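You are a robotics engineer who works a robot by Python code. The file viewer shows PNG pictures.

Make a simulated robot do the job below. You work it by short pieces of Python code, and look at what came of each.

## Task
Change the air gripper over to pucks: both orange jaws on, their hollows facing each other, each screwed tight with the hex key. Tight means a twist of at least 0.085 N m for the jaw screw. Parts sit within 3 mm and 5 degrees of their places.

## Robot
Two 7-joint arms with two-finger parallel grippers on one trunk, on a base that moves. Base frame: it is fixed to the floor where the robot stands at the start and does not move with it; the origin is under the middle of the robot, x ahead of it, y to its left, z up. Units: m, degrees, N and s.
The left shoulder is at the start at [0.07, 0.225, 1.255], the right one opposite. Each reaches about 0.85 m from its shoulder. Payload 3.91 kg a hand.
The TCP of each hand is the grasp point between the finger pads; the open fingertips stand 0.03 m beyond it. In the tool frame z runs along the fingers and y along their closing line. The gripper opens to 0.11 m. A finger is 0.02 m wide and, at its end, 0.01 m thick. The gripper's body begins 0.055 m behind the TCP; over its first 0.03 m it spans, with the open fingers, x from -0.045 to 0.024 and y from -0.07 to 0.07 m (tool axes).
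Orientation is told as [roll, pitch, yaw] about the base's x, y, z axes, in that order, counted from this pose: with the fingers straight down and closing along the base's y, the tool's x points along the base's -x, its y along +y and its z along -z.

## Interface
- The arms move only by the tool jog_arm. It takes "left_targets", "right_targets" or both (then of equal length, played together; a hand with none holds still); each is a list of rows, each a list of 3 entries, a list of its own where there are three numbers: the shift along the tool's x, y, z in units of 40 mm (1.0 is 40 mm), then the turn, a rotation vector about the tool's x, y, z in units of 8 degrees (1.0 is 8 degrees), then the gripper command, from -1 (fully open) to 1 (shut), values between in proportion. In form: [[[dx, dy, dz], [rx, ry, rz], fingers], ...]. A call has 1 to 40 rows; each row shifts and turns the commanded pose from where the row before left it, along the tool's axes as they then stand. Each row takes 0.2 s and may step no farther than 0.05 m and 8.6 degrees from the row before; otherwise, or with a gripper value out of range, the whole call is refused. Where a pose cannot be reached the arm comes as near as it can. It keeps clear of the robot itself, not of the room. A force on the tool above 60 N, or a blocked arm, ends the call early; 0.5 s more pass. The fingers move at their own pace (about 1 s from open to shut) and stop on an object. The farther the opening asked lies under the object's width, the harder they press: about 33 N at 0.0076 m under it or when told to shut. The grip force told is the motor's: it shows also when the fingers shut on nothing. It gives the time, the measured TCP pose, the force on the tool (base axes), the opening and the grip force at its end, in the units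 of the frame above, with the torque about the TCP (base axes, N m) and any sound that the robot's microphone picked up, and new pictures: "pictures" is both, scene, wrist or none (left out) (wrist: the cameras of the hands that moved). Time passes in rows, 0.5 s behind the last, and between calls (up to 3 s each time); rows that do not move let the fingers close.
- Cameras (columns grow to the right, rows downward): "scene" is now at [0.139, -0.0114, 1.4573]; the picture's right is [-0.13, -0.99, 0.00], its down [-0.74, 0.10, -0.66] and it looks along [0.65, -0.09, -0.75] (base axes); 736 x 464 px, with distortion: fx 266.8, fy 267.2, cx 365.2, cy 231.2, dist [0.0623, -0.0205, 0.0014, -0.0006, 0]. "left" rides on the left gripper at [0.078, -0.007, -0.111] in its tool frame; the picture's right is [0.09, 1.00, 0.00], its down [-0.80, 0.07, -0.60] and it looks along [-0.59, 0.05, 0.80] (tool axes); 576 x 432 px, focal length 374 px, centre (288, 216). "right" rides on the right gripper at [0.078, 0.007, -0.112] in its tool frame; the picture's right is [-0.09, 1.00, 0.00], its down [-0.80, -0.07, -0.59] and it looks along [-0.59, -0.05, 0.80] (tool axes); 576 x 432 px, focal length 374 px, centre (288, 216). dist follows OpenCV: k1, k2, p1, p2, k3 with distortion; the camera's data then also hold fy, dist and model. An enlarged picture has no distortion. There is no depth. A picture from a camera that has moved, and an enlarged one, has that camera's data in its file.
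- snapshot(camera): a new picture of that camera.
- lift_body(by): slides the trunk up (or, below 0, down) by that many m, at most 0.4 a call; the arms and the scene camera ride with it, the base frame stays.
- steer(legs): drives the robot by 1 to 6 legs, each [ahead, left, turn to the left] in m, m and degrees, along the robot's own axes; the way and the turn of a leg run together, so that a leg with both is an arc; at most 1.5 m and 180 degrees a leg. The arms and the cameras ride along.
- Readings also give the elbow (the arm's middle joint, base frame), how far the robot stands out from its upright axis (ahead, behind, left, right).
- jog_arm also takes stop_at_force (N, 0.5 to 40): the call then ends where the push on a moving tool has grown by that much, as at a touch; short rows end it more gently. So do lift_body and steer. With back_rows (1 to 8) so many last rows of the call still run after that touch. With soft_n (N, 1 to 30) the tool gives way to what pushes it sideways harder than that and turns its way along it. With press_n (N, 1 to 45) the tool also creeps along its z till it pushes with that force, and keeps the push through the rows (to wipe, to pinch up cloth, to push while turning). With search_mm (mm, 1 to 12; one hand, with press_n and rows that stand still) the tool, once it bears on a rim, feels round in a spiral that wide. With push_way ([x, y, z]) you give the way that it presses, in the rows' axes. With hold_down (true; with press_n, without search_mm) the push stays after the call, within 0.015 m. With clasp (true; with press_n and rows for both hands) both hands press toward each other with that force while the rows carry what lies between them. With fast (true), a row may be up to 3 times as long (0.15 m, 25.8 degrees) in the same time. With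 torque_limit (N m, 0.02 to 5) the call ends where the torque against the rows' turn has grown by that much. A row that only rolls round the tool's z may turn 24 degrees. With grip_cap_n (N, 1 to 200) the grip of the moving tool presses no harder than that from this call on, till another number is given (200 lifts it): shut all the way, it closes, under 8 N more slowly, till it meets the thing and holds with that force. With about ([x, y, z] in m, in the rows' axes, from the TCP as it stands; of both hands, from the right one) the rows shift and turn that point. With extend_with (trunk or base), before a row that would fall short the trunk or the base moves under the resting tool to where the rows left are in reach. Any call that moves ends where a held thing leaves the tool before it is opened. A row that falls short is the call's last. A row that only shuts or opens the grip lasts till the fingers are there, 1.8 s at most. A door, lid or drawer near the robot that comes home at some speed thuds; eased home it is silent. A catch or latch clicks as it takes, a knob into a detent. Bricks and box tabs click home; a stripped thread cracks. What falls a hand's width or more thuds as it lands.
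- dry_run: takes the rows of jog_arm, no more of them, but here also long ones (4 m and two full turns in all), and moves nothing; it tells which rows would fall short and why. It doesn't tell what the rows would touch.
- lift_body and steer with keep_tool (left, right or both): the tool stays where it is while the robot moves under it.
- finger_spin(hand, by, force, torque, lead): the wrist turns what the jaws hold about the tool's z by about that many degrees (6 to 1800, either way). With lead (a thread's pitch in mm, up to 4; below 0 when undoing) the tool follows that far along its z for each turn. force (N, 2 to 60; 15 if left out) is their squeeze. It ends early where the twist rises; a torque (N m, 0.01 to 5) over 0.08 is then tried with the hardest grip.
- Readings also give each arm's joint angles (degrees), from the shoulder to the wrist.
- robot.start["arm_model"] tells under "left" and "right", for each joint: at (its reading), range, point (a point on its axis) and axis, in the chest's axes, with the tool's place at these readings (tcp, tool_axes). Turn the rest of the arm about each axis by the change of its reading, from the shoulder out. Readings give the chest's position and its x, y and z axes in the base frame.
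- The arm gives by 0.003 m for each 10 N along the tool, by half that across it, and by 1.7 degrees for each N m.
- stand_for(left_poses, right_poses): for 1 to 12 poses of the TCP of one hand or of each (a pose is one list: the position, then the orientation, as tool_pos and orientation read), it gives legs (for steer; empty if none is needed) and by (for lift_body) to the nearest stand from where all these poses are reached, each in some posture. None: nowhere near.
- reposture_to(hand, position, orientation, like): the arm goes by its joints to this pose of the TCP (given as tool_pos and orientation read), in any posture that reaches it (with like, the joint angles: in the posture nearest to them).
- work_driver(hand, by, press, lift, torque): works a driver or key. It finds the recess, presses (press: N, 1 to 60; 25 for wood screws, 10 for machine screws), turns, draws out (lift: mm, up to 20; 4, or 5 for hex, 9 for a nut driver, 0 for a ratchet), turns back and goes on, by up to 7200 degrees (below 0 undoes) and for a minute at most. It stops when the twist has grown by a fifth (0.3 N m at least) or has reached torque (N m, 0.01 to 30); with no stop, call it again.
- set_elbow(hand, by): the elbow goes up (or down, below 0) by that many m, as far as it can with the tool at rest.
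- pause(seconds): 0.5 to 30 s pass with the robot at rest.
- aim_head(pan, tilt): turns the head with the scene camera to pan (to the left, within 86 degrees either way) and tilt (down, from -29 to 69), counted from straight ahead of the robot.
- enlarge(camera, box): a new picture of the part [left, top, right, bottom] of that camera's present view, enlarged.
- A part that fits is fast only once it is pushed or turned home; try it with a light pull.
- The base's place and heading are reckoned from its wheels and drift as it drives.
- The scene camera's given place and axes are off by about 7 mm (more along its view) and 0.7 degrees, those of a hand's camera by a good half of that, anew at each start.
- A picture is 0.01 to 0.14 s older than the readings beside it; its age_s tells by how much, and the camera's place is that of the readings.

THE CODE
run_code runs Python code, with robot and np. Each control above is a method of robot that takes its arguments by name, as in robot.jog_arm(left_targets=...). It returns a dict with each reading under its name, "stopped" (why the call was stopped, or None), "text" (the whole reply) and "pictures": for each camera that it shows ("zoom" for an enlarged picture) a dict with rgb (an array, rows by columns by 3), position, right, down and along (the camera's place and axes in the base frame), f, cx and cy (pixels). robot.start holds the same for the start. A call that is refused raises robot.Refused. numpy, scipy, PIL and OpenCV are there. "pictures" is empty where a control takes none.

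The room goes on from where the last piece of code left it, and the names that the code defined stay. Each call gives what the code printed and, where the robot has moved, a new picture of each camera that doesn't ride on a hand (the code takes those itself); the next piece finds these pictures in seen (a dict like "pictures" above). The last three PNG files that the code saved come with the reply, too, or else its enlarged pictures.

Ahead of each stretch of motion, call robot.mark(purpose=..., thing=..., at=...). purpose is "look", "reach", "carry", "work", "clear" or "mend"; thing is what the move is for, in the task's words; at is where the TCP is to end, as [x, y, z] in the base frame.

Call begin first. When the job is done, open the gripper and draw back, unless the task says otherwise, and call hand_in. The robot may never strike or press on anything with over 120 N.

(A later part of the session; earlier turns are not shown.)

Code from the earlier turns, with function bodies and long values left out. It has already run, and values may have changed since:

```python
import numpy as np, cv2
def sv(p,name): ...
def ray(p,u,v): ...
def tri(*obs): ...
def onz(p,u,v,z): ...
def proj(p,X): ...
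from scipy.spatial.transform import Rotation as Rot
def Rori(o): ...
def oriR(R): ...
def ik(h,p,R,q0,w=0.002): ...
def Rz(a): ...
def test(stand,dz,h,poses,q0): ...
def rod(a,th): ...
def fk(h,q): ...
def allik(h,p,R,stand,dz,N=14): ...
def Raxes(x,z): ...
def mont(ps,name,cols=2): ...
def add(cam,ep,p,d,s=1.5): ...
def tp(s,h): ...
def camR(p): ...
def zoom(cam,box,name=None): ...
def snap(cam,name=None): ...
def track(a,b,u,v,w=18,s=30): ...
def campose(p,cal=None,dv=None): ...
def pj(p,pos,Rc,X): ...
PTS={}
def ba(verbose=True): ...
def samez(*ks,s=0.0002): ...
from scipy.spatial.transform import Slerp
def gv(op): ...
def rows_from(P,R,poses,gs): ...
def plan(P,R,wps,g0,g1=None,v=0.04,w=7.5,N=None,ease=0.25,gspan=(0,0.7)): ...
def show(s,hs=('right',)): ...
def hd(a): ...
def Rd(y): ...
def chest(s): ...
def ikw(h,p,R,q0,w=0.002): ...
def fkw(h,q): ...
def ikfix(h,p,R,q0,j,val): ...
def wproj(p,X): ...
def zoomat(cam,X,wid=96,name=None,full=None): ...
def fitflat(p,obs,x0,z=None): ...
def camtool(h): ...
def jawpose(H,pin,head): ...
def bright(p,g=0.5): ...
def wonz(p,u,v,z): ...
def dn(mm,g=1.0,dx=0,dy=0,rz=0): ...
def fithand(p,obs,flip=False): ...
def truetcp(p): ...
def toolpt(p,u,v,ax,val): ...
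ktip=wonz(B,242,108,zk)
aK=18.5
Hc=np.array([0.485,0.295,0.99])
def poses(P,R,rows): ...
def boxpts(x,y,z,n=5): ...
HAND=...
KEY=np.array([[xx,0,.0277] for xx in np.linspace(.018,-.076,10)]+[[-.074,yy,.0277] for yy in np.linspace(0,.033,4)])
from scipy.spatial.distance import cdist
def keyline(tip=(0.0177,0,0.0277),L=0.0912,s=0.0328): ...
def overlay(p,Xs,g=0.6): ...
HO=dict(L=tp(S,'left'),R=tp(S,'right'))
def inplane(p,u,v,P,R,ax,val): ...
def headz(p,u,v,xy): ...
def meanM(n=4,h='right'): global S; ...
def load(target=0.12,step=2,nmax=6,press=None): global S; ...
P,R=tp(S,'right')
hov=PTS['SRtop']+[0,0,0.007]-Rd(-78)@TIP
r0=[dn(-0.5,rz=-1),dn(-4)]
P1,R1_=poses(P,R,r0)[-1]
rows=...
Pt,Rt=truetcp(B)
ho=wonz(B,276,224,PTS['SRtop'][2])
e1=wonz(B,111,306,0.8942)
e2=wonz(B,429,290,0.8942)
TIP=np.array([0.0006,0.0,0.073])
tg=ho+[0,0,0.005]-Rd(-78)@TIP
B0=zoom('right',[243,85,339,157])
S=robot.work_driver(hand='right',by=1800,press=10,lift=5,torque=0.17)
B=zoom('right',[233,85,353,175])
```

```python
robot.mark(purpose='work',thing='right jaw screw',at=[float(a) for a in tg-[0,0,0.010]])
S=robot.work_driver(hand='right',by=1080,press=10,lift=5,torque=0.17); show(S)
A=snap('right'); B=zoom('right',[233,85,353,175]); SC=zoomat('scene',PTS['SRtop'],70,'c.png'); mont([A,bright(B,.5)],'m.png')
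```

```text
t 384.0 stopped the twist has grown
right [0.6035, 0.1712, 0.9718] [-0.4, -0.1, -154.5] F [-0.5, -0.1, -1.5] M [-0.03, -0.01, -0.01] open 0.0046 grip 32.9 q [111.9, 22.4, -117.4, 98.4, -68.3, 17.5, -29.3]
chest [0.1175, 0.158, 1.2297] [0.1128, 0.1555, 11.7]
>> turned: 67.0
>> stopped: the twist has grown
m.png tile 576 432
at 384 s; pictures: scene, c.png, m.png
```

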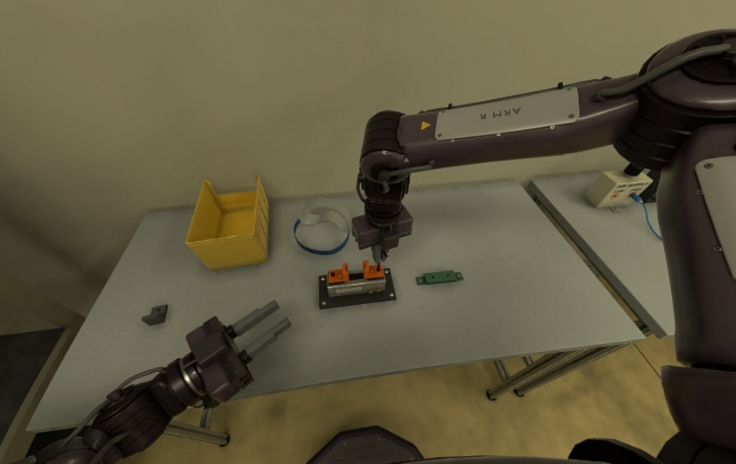

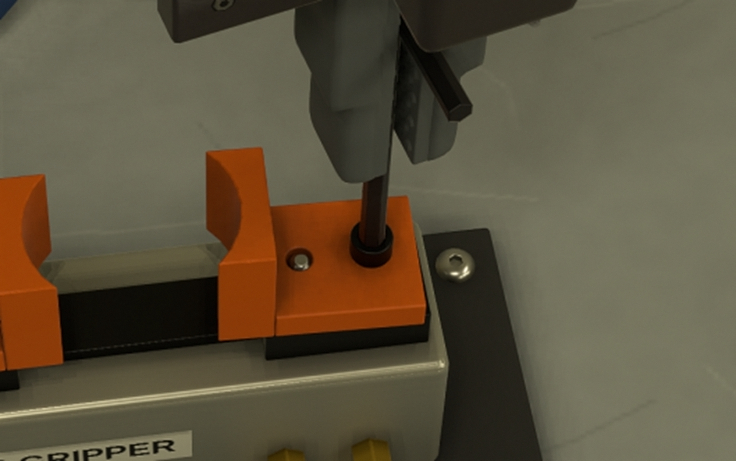

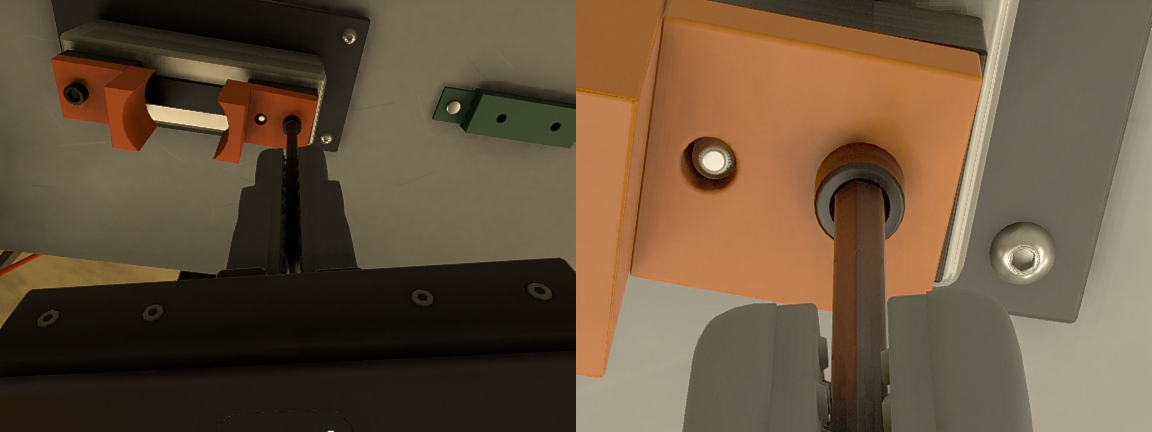

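```python
P,R=tp(S,'right')
robot.mark(purpose='work',thing='right jaw screw',at=[float(a) for a in P])
S=robot.jog_arm(right_targets=[dn(0.4,rz=1.5)]*2+[dn(0,rz=1.5)]*20,press_n=6,torque_limit=0.14); show(S)
ok=load(target=0.125,step=2,nmax=5); print(ok)
```

```text
t 385.2 stopped stopped in row 4 (right hand): the torque grew by the amount asked; the commanded pose is now the measured one
right [0.6036, 0.1713, 0.9718] [-0.4, -0.2, -157.6] F [-1.7, -0.5, 1.1] M [-0.08, 0.09, 0.09] open 0.0046 grip 33.1 q [111.4, 22.5, -116.8, 98.1, -68.8, 17.3, -26.3]
chest [0.117, 0.1579, 1.2302] [0.1128, 0.1555, 11.7]
>> right joints allow a turn about the tool's z of: [200.0, -160.0]
>> stopped in row 4 (right hand): the torque grew by the amount asked; the commanded pose is now the measured one
0 [0.15, 0.11] 0.13 [-0.3, -0.2, -159.6] [-0.6, -0.9, 1.7] 0.0046 [0.6033, 0.1715, 0.9718] []
True
at 386 s; pictures: scene
```

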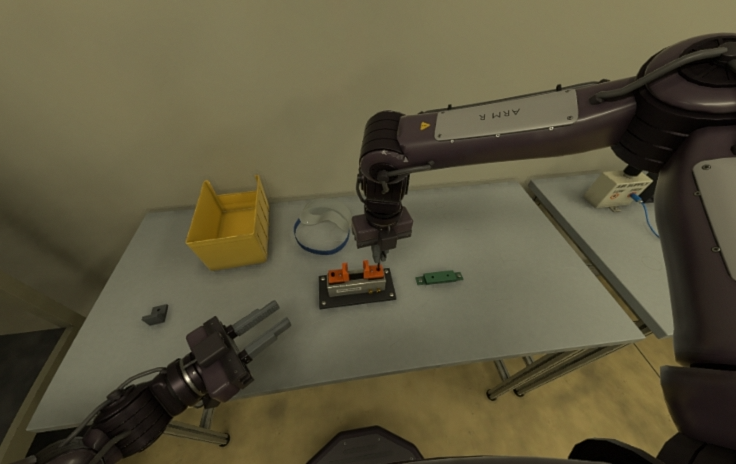

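```python
P,R=tp(S,'right'); PRh,RRh=HO['R']; y0=oriR(R)[2]%360
robot.mark(purpose='carry',thing='hex key',at=[float(a) for a in PRh])
r0=[dn(-0.5,rz=-1),dn(-4)]; P1,R1_=poses(P,R,r0)[-1]
rows=r0+plan(P1,R1_,[(P+[0,0,0.022],Rd(y0-3)),(P+[-0.015,0.012,0.05],Rd(y0-28)),(np.array([0.535,0.24,1.043]),Rd(y0-95)),(PRh,RRh)],1.0,v=0.02,w=8,ease=0.14); print(len(rows),robot.dry_run(right_targets=rows)['text'])
S=robot.jog_arm(right_targets=rows+[dn(0)]); show(S,('right','left')); print(PRh,oriR(RRh))
LB=zoom('left',[200,50,400,200]); RA=snap('right'); RB=zoom('right',[233,85,353,175]); SC=zoom('scene',[318,250,398,300],'c.png'); RG=zoom('right',[20,20,260,200])
mont([bright(LB,.6),bright(RG,.7)],'m.png')
```

```text
26 every row is in reach
t 391.6 stopped None
right [0.4821, 0.2941, 1.0461] [-0.1, 0.0, 44.7] F [0.1, 1.0, -0.2] M [-0.03, 0.03, 0.01] open 0.0046 grip 33.1 q [118.4, 3.5, -103.2, 100.8, -73.3, 25.4, 154.9]
left [0.421, 0.3565, 0.9914] [-167.0, -89.8, 122.3] F [0.4, -0.4, -0.2] M [-0.01, 0.01, -0.02] open 0.0306 grip 0.1 q [61.6, 87.8, -125.9, 133.6, 34.4, 24.2, 45.9]
chest [0.116, 0.1587, 1.2309] [0.1128, 0.1555, 11.7]
>> right joints allow a turn about the tool's z of: [20.0, -280.0]
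[0.4834 0.2945 1.0464] [-0.1  0.1 44.9]
m.png tile 576 432
at 392 s; pictures: scene, c.png, m.png
```

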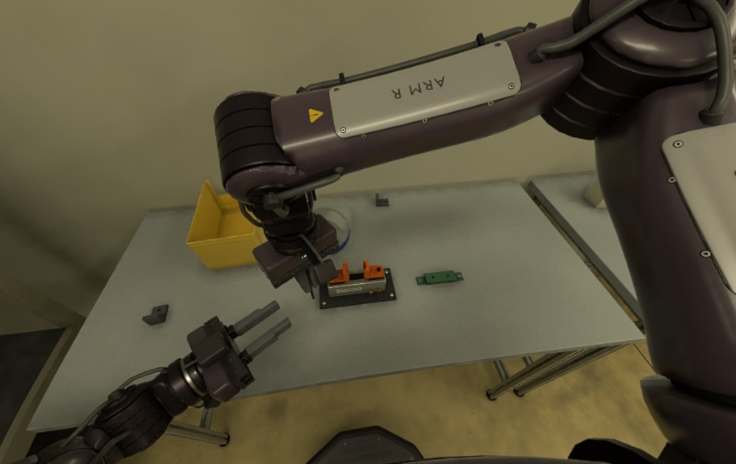

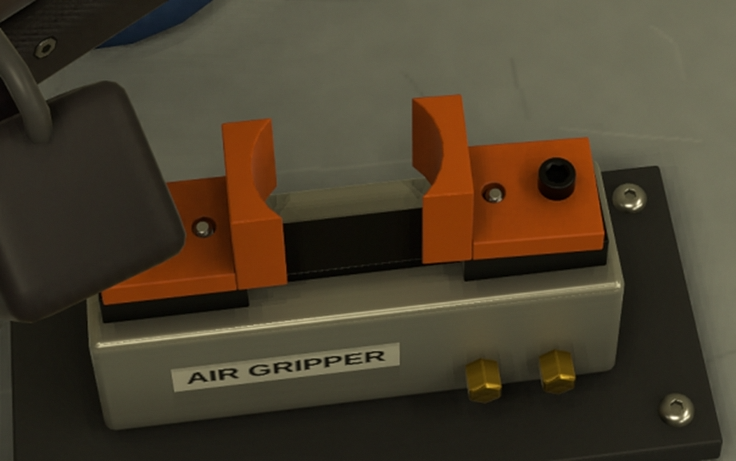

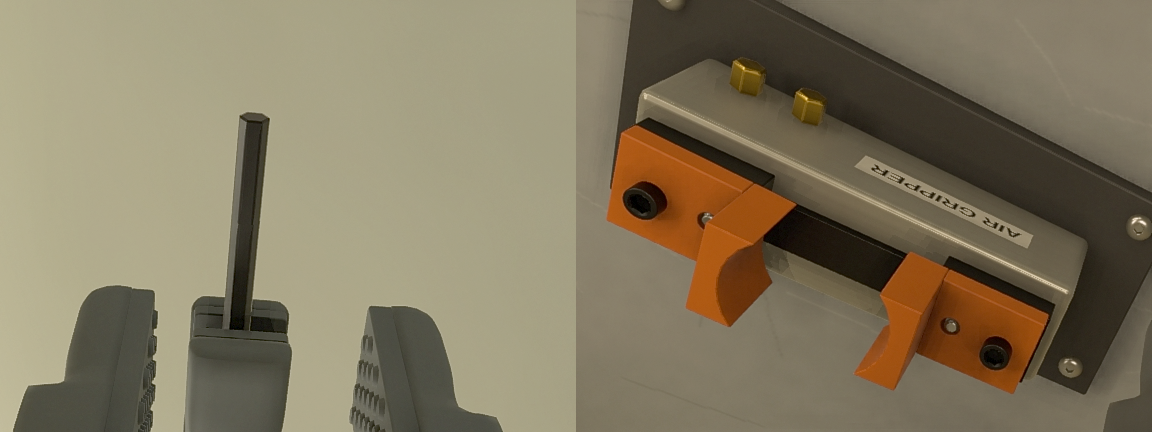

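```python
P,R=tp(S,'right'); PL,RL=tp(S,'left')
kt=RL.T@(P+R@TIP-PL); ko=toolpt(LB,254,117,2,kt[2]); print(kt*1000,ko*1000)
d=np.array([ko[0]-0.0177,ko[1],kt[2]-0.0275]); print(d*1000)
tg=PL+RL@d
robot.mark(purpose='reach',thing='hex key',at=[float(a) for a in tg])
rows=plan(PL,RL,[(tg,RL)],gv(0.03),gv(0.018),v=0.014)
S=robot.jog_arm(left_targets=rows); show(S,('left','right'))
LB=zoom('left',[200,110,400,260]); RB=zoom('right',[233,85,353,175]); mont([bright(LB,.6),bright(RB,.6)],'m.png')
PL,RL=tp(S,'left'); P,R=tp(S,'right'); print(RL.T@(P+R@TIP-PL)*1000)
```

```text
[18.5987 -1.9633 87.38  ] [18.0543 -1.6062 87.38  ]
[ 0.3543 -1.6062 59.88  ]
t 393.4 stopped None
left [0.4622, 0.3135, 0.9912] [-140.0, -89.5, 95.2] F [0.0, -0.1, -0.4] M [-0.05, -0.01, 0.02] open 0.0183 grip 0.0 q [61.2, 74.8, -121.9, 130.9, 37.2, 13.2, 47.7]
right [0.482, 0.2941, 1.0462] [-0.1, -0.2, 45.0] F [-0.3, -0.5, -0.5] M [0.02, -0.05, -0.02] open 0.0045 grip 32.9 q [118.4, 3.4, -103.2, 100.8, -73.3, 25.4, 154.8]
chest [0.1162, 0.1585, 1.2309] [0.1128, 0.1555, 11.7]
>> left joints allow a turn about the tool's z of: [220.0, -120.0]
m.png tile 576 432
[18.1879 -0.058  27.7246]
at 393 s; pictures: scene, m.png
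```

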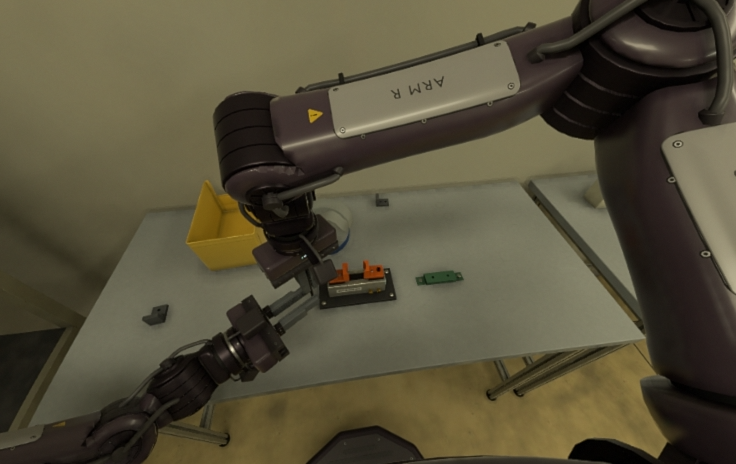

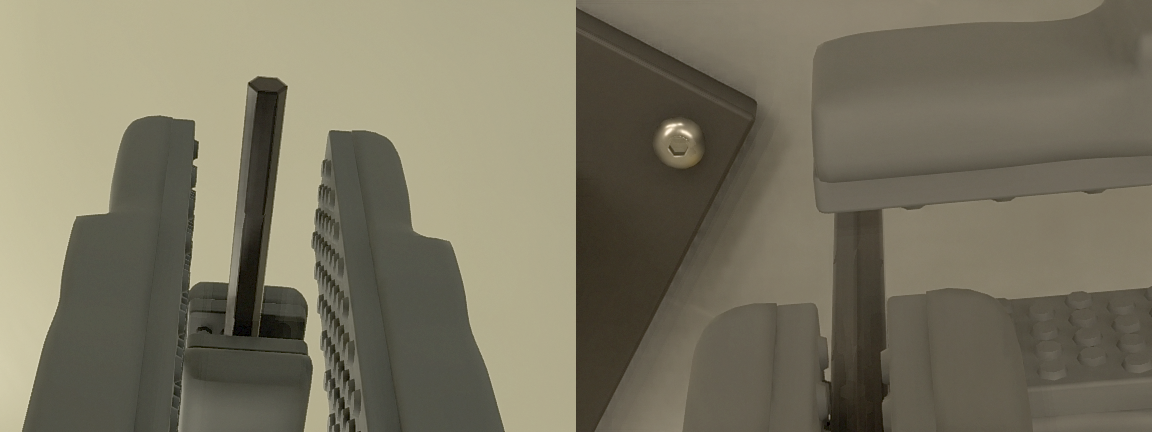

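```python
S=robot.jog_arm(left_targets=[dn(-1.2,gv(0.013)),dn(0,1.0)]); show(S,('left','right'))
if S['left_opening']>0.003 and S['left_gripper_force']>25:
    P,R=tp(S,'right'); gr=gv(0.034)
    robot.mark(purpose='clear',thing='hex key',at=[float(a) for a in P+[0,0,0.08]])
    S=robot.jog_arm(right_targets=[dn(0,gr),dn(-4,gr),dn(-14,gr),dn(-22,gr),dn(-22,gr),dn(-14,gr),dn(-4,gr)]); show(S,('left','right'))
    PL,RL=tp(S,'left'); KW=PL+keyline((0.018,0,0.0265))@RL.T
    RB=zoom('right',[210,65,390,200]); SC=zoomat('scene',Hc+[0.005,0.005,0.04],85)
    mont([overlay(RB,KW),overlay(SC,KW)],'m.png')
```

```text
t 394.3 stopped None
left [0.4618, 0.3141, 0.9908] [-140.5, -89.6, 95.7] F [0.9, 0.6, 0.4] M [0.01, -0.03, -0.02] open 0.0043 grip 33.0 q [61.2, 75.2, -121.9, 131.1, 37.1, 13.4, 47.7]
right [0.4823, 0.294, 1.046] [-0.1, -0.1, 45.0] F [-0.1, -0.2, 0.2] M [-0.03, 0.03, -0.01] open 0.0045 grip 32.6 q [118.4, 3.4, -103.2, 100.7, -73.3, 25.5, 154.7]
chest [0.1164, 0.1584, 1.2309] [0.1128, 0.1555, 11.7]
>> left joints allow a turn about the tool's z of: [220.0, -120.0]
t 397.1 stopped None
left [0.462, 0.3142, 0.9907] [-130.0, -89.7, 85.2] F [0.2, -0.2, 0.1] M [-0.01, 0.01, -0.02] open 0.0043 grip 32.5 q [61.4, 75.4, -121.8, 131.3, 36.9, 13.3, 47.8]
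right [0.4813, 0.2953, 1.1246] [-0.1, 0.0, 44.8] F [0.4, 0.0, -0.2] M [-0.02, -0.02, 0.01] open 0.0337 grip 0.1 q [132.5, 3.4, -104.0, 98.6, -71.9, 40.1, 153.3]
chest [0.1174, 0.1588, 1.2297] [0.1128, 0.1555, 11.7]
>> right joints allow a turn about the tool's z of: [20.0, -300.0]
[263.5  51.3] [264.7  98.3] [267.6 211.1] [272.5 279.7] [284.7 411.6] 
[416.2 403.9] [394.8 336.2] [351.5 199.3] [321.7 149.9] [254.3  70.2] 
m.png tile 736 461
at 397 s; pictures: scene, m.png
```

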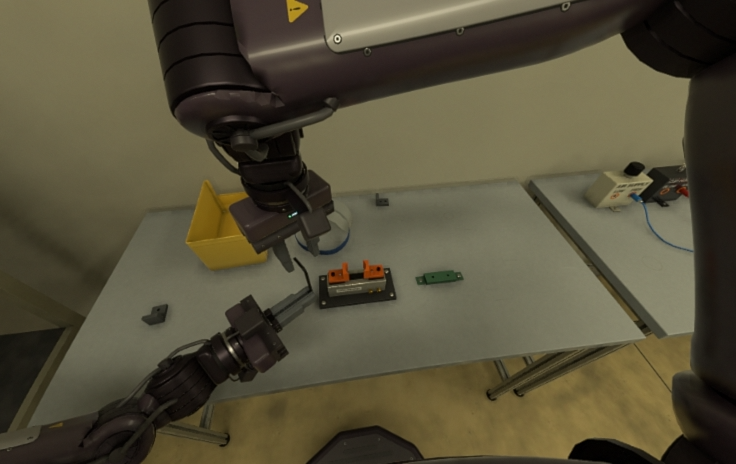

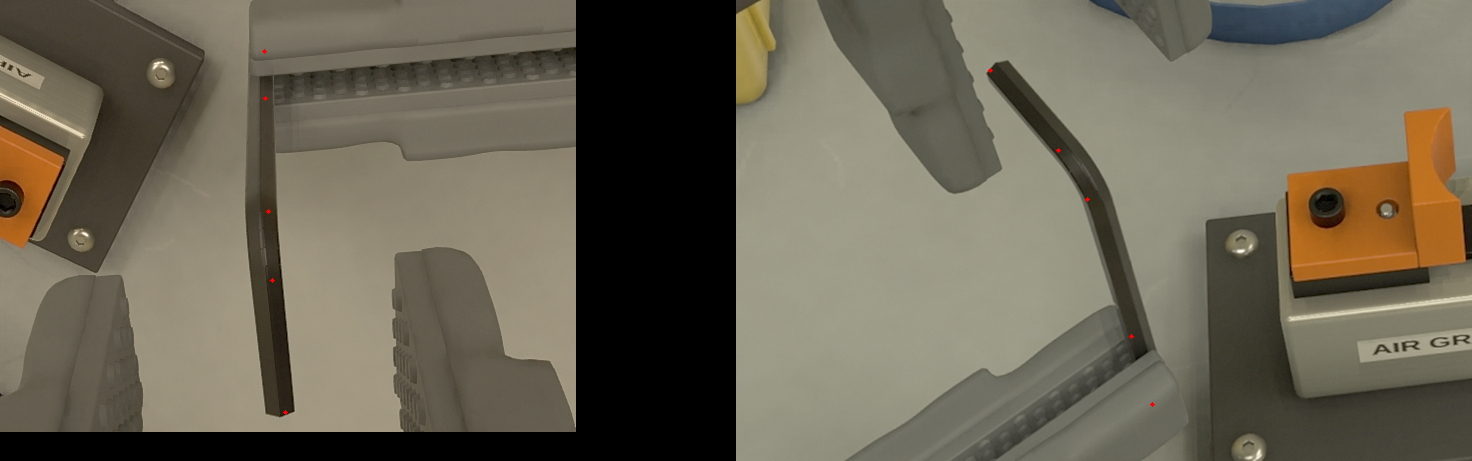

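```python
PL,RL=tp(S,'left'); P,R=tp(S,'right')
Pdn=np.array([0.5305,0.4222,0.850]); Rdn=Rd(18.4)
Rmid=Slerp([0,1],Rot.from_matrix(np.array([Rdn,RL])))
rl=plan(PL,RL,[(Pdn+[-0.015,-0.025,0.105],Rmid(0.35).as_matrix()),(Pdn+[0,0,0.035],Rdn),(Pdn+[0,0,0.008],Rdn)],1.0,v=0.03,w=7)
n1=13
rr=plan(P,R,[(np.array([0.50,0.20,1.135]),Rd(48)),(np.array([0.53,0.05,1.12]),Rd(50))],gv(0.034),-1,N=n1); rr=rr+[dn(0,-1)]*(len(rl)-len(rr))
for (a,Ra),(b,Rb) in list(zip(poses(PL,RL,rl),poses(P,R,rr)))[::3]:
    hl=a+HAND@Ra.T; kk=a+KEY@Ra.T; hr=b+HAND@Rb.T
    print(np.round(a,3),round(cdist(hl,hr).min(),3),round(cdist(kk,hr).min(),3),round(hl[:,2].min(),3),round(kk[:,2].min(),3))
txt=robot.dry_run(left_targets=rl,right_targets=rr)['text']; print(len(rl),txt)
if 'every row' in txt:
    robot.mark(purpose='carry',thing='hex key',at=[float(a) for a in Pdn])
    S=robot.jog_arm(left_targets=rl,right_targets=rr); show(S,('left','right'))
    A=snap('left','a.png')
```

```text
[0.463 0.316 0.991] 0.081 0.029 0.876 0.972
[0.472 0.33  0.99 ] 0.108 0.069 0.887 0.968
[0.489 0.355 0.983] 0.153 0.171 0.912 0.956
[0.504 0.379 0.971] 0.21 0.278 0.937 0.94
[0.516 0.398 0.954] 0.247 0.351 0.918 0.922
[0.527 0.416 0.925] 0.246 0.387 0.89 0.894
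[0.53  0.422 0.884] 0.238 0.412 0.854 0.856
[0.53  0.422 0.858] 0.249 0.427 0.828 0.83
22 every row is in reach
t 402.5 stopped None
left [0.5304, 0.4217, 0.858] [0.3, -0.3, 18.2] F [-0.6, -0.1, 0.4] M [0.0, 0.02, -0.03] open 0.0043 grip 33.0 q [87.4, 39.9, -106.7, 99.2, -72.2, -5.4, 155.3]
right [0.5296, 0.0488, 1.1209] [0.1, -0.2, 50.1] F [0.3, 0.6, 0.4] M [0.0, -0.03, 0.0] open 0.1095 grip 0.0 q [147.0, 44.9, -123.6, 124.7, -76.6, 36.5, 124.2]
chest [0.1177, 0.1562, 1.2306] [0.1128, 0.1555, 11.7]
>> left joints allow a turn about the tool's z of: [340.0, -20.0]
>> right joints allow a turn about the tool's z of: [50.0, -300.0]
at 403 s; pictures: scene, a.png
```

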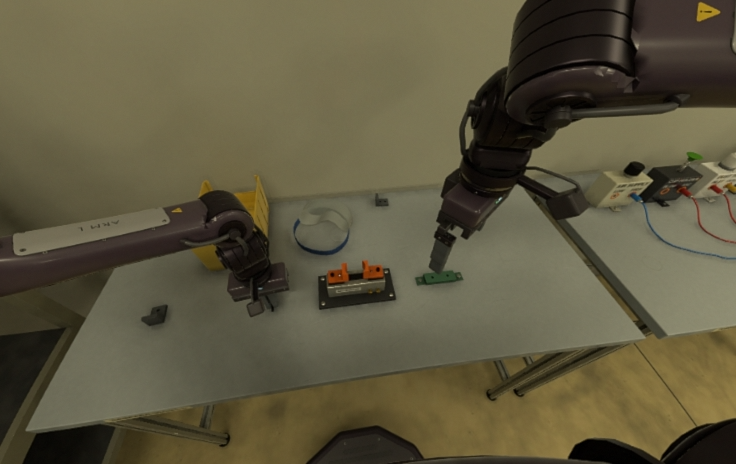

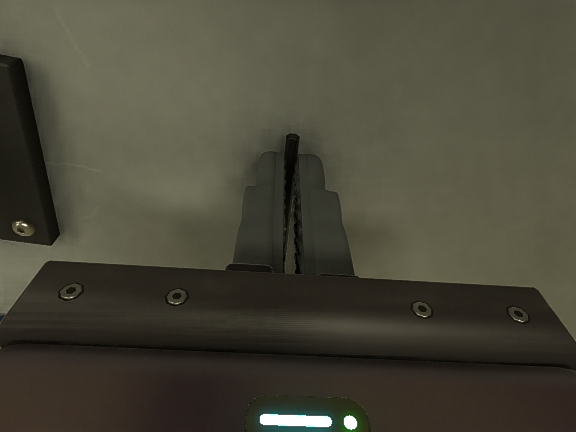

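```python
robot.mark(purpose='carry',thing='hex key',at=[float(a) for a in Pdn])
S=robot.jog_arm(left_targets=[dn(2.5),dn(2)]+[dn(1.2)]*5+[dn(-0.3)],stop_at_force=2.5,back_rows=1); show(S,('left',))
PL,RL=tp(S,'left')
if PL[2]<0.853:
    gl=gv(0.025); end=np.array([0.50,0.44,1.05])
    robot.mark(purpose='clear',thing='hex key',at=[float(a) for a in end])
    rows=[dn(0,gl)]+plan(PL,RL,[(PL+[0,0,0.04],RL),(end,Rd(14))],gl,-1,v=0.035,gspan=(0.25,0.9))
    S=robot.jog_arm(left_targets=rows); show(S,('left','right'))
SG=zoom('scene',[310,250,405,312],'z1.png'); SK=zoom('scene',[235,270,305,318]); LA=snap('left'); LG=zoom('left',[0,40,160,160]); RA=snap('right')
mont([SK,LA,bright(LG,.7),RA],'m.png')
```

```text
t 404.6 stopped None
left [0.5314, 0.4211, 0.8508] [0.3, -0.3, 18.2] F [-0.4, -0.1, 0.0] M [0.0, 0.01, 0.01] open 0.0043 grip 33.3 q [86.5, 39.6, -106.9, 98.5, -71.5, -6.0, 154.9]
chest [0.1177, 0.1562, 1.2306] [0.1128, 0.1555, 11.7]
>> left joints allow a turn about the tool's z of: [340.0, -20.0]
>> a touch in row 7; it went on from row 8
t 407.2 stopped None
left [0.4996, 0.4407, 1.0493] [-0.4, 0.0, 14.1] F [-0.2, -0.1, 0.5] M [-0.01, -0.02, -0.01] open 0.1101 grip 0.1 q [129.0, 45.0, -121.3, 115.6, -76.2, 23.0, 158.4]
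right [0.53, 0.049, 1.1204] [0.1, -0.2, 50.1] F [0.3, -0.7, -0.4] M [0.01, 0.0, 0.03] open 0.1095 grip 0.0 q [146.8, 44.8, -123.6, 124.6, -76.6, 36.3, 124.1]
chest [0.1176, 0.1574, 1.2311] [0.1128, 0.1555, 11.7]
>> left joints allow a turn about the tool's z of: [330.0, -10.0]
m.png tile 736 461
at 407 s; pictures: scene, z1.png, m.png
```

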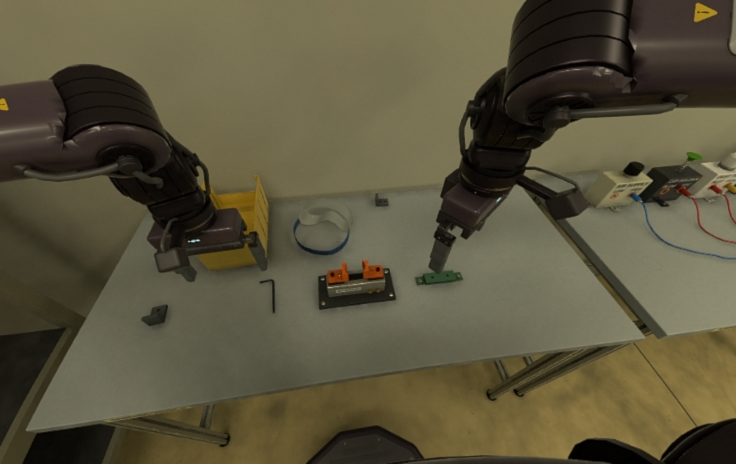

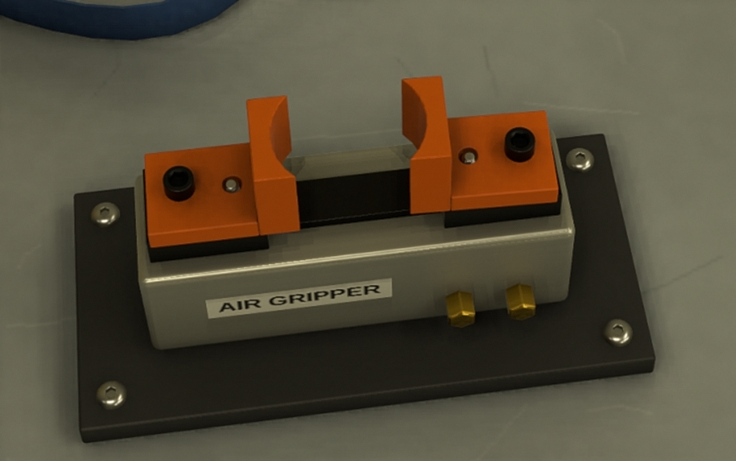

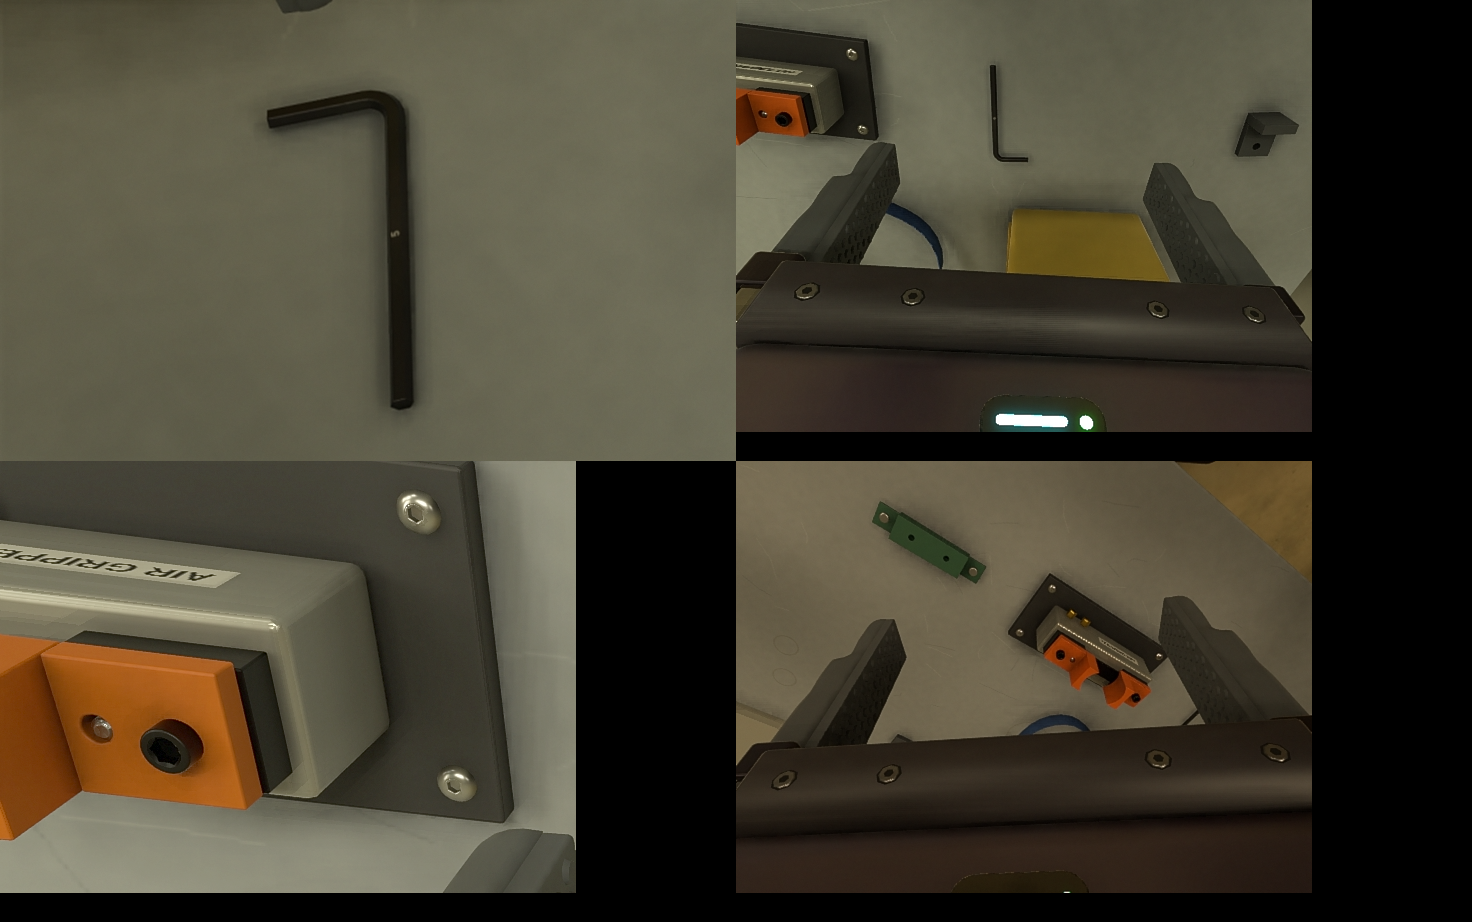

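```python
add('scene',1,SG,dict(sBL=(105,212),sBR=(580,158),sFL=(111,393),sFR=(618,331)),1.5); add('left',1,LG,dict(sFL=(416,51),sBL=(454,325)),1.5); ba(False)
ang=lambda a,b: np.degrees(np.arctan2(*(a-b)[1::-1]))
a,b,c=wonz(SG,150,234,0.8942),wonz(SG,257,221,0.8942),wonz(SG,145,154,0.8942); print('left jaw',ang(a,b),'hole',(a+c)/2-0.0106*hd(ang(a,b))-PTS['holeL'])
a,b,c=wonz(SG,558,189,0.8942),wonz(SG,452,199,0.8942),wonz(SG,546,110,0.8942); print('right jaw',ang(b,a),'hole',(a+c)/2+0.0106*hd(ang(b,a))-PTS['holeR'])
k0=wonz(LA,257,66,0.8225); k1=wonz(LA,260,150,0.8225); print('key',k0,ang(k1,k0),'was',ktip,aK)
```

```text
left jaw 102.32770932971377 hole [-0.0002 -0.0003  0.0068]
right jaw 100.55463497671349 hole [-0.0007  0.0002  0.0068]
key [0.5134 0.4158 0.8225] 18.162384081299418 was [0.5149 0.4163 0.8225] 18.5
at 407 s; pictures: none, as the robot has not moved
```

Request:
hand_in()

```text
Handed in.
```

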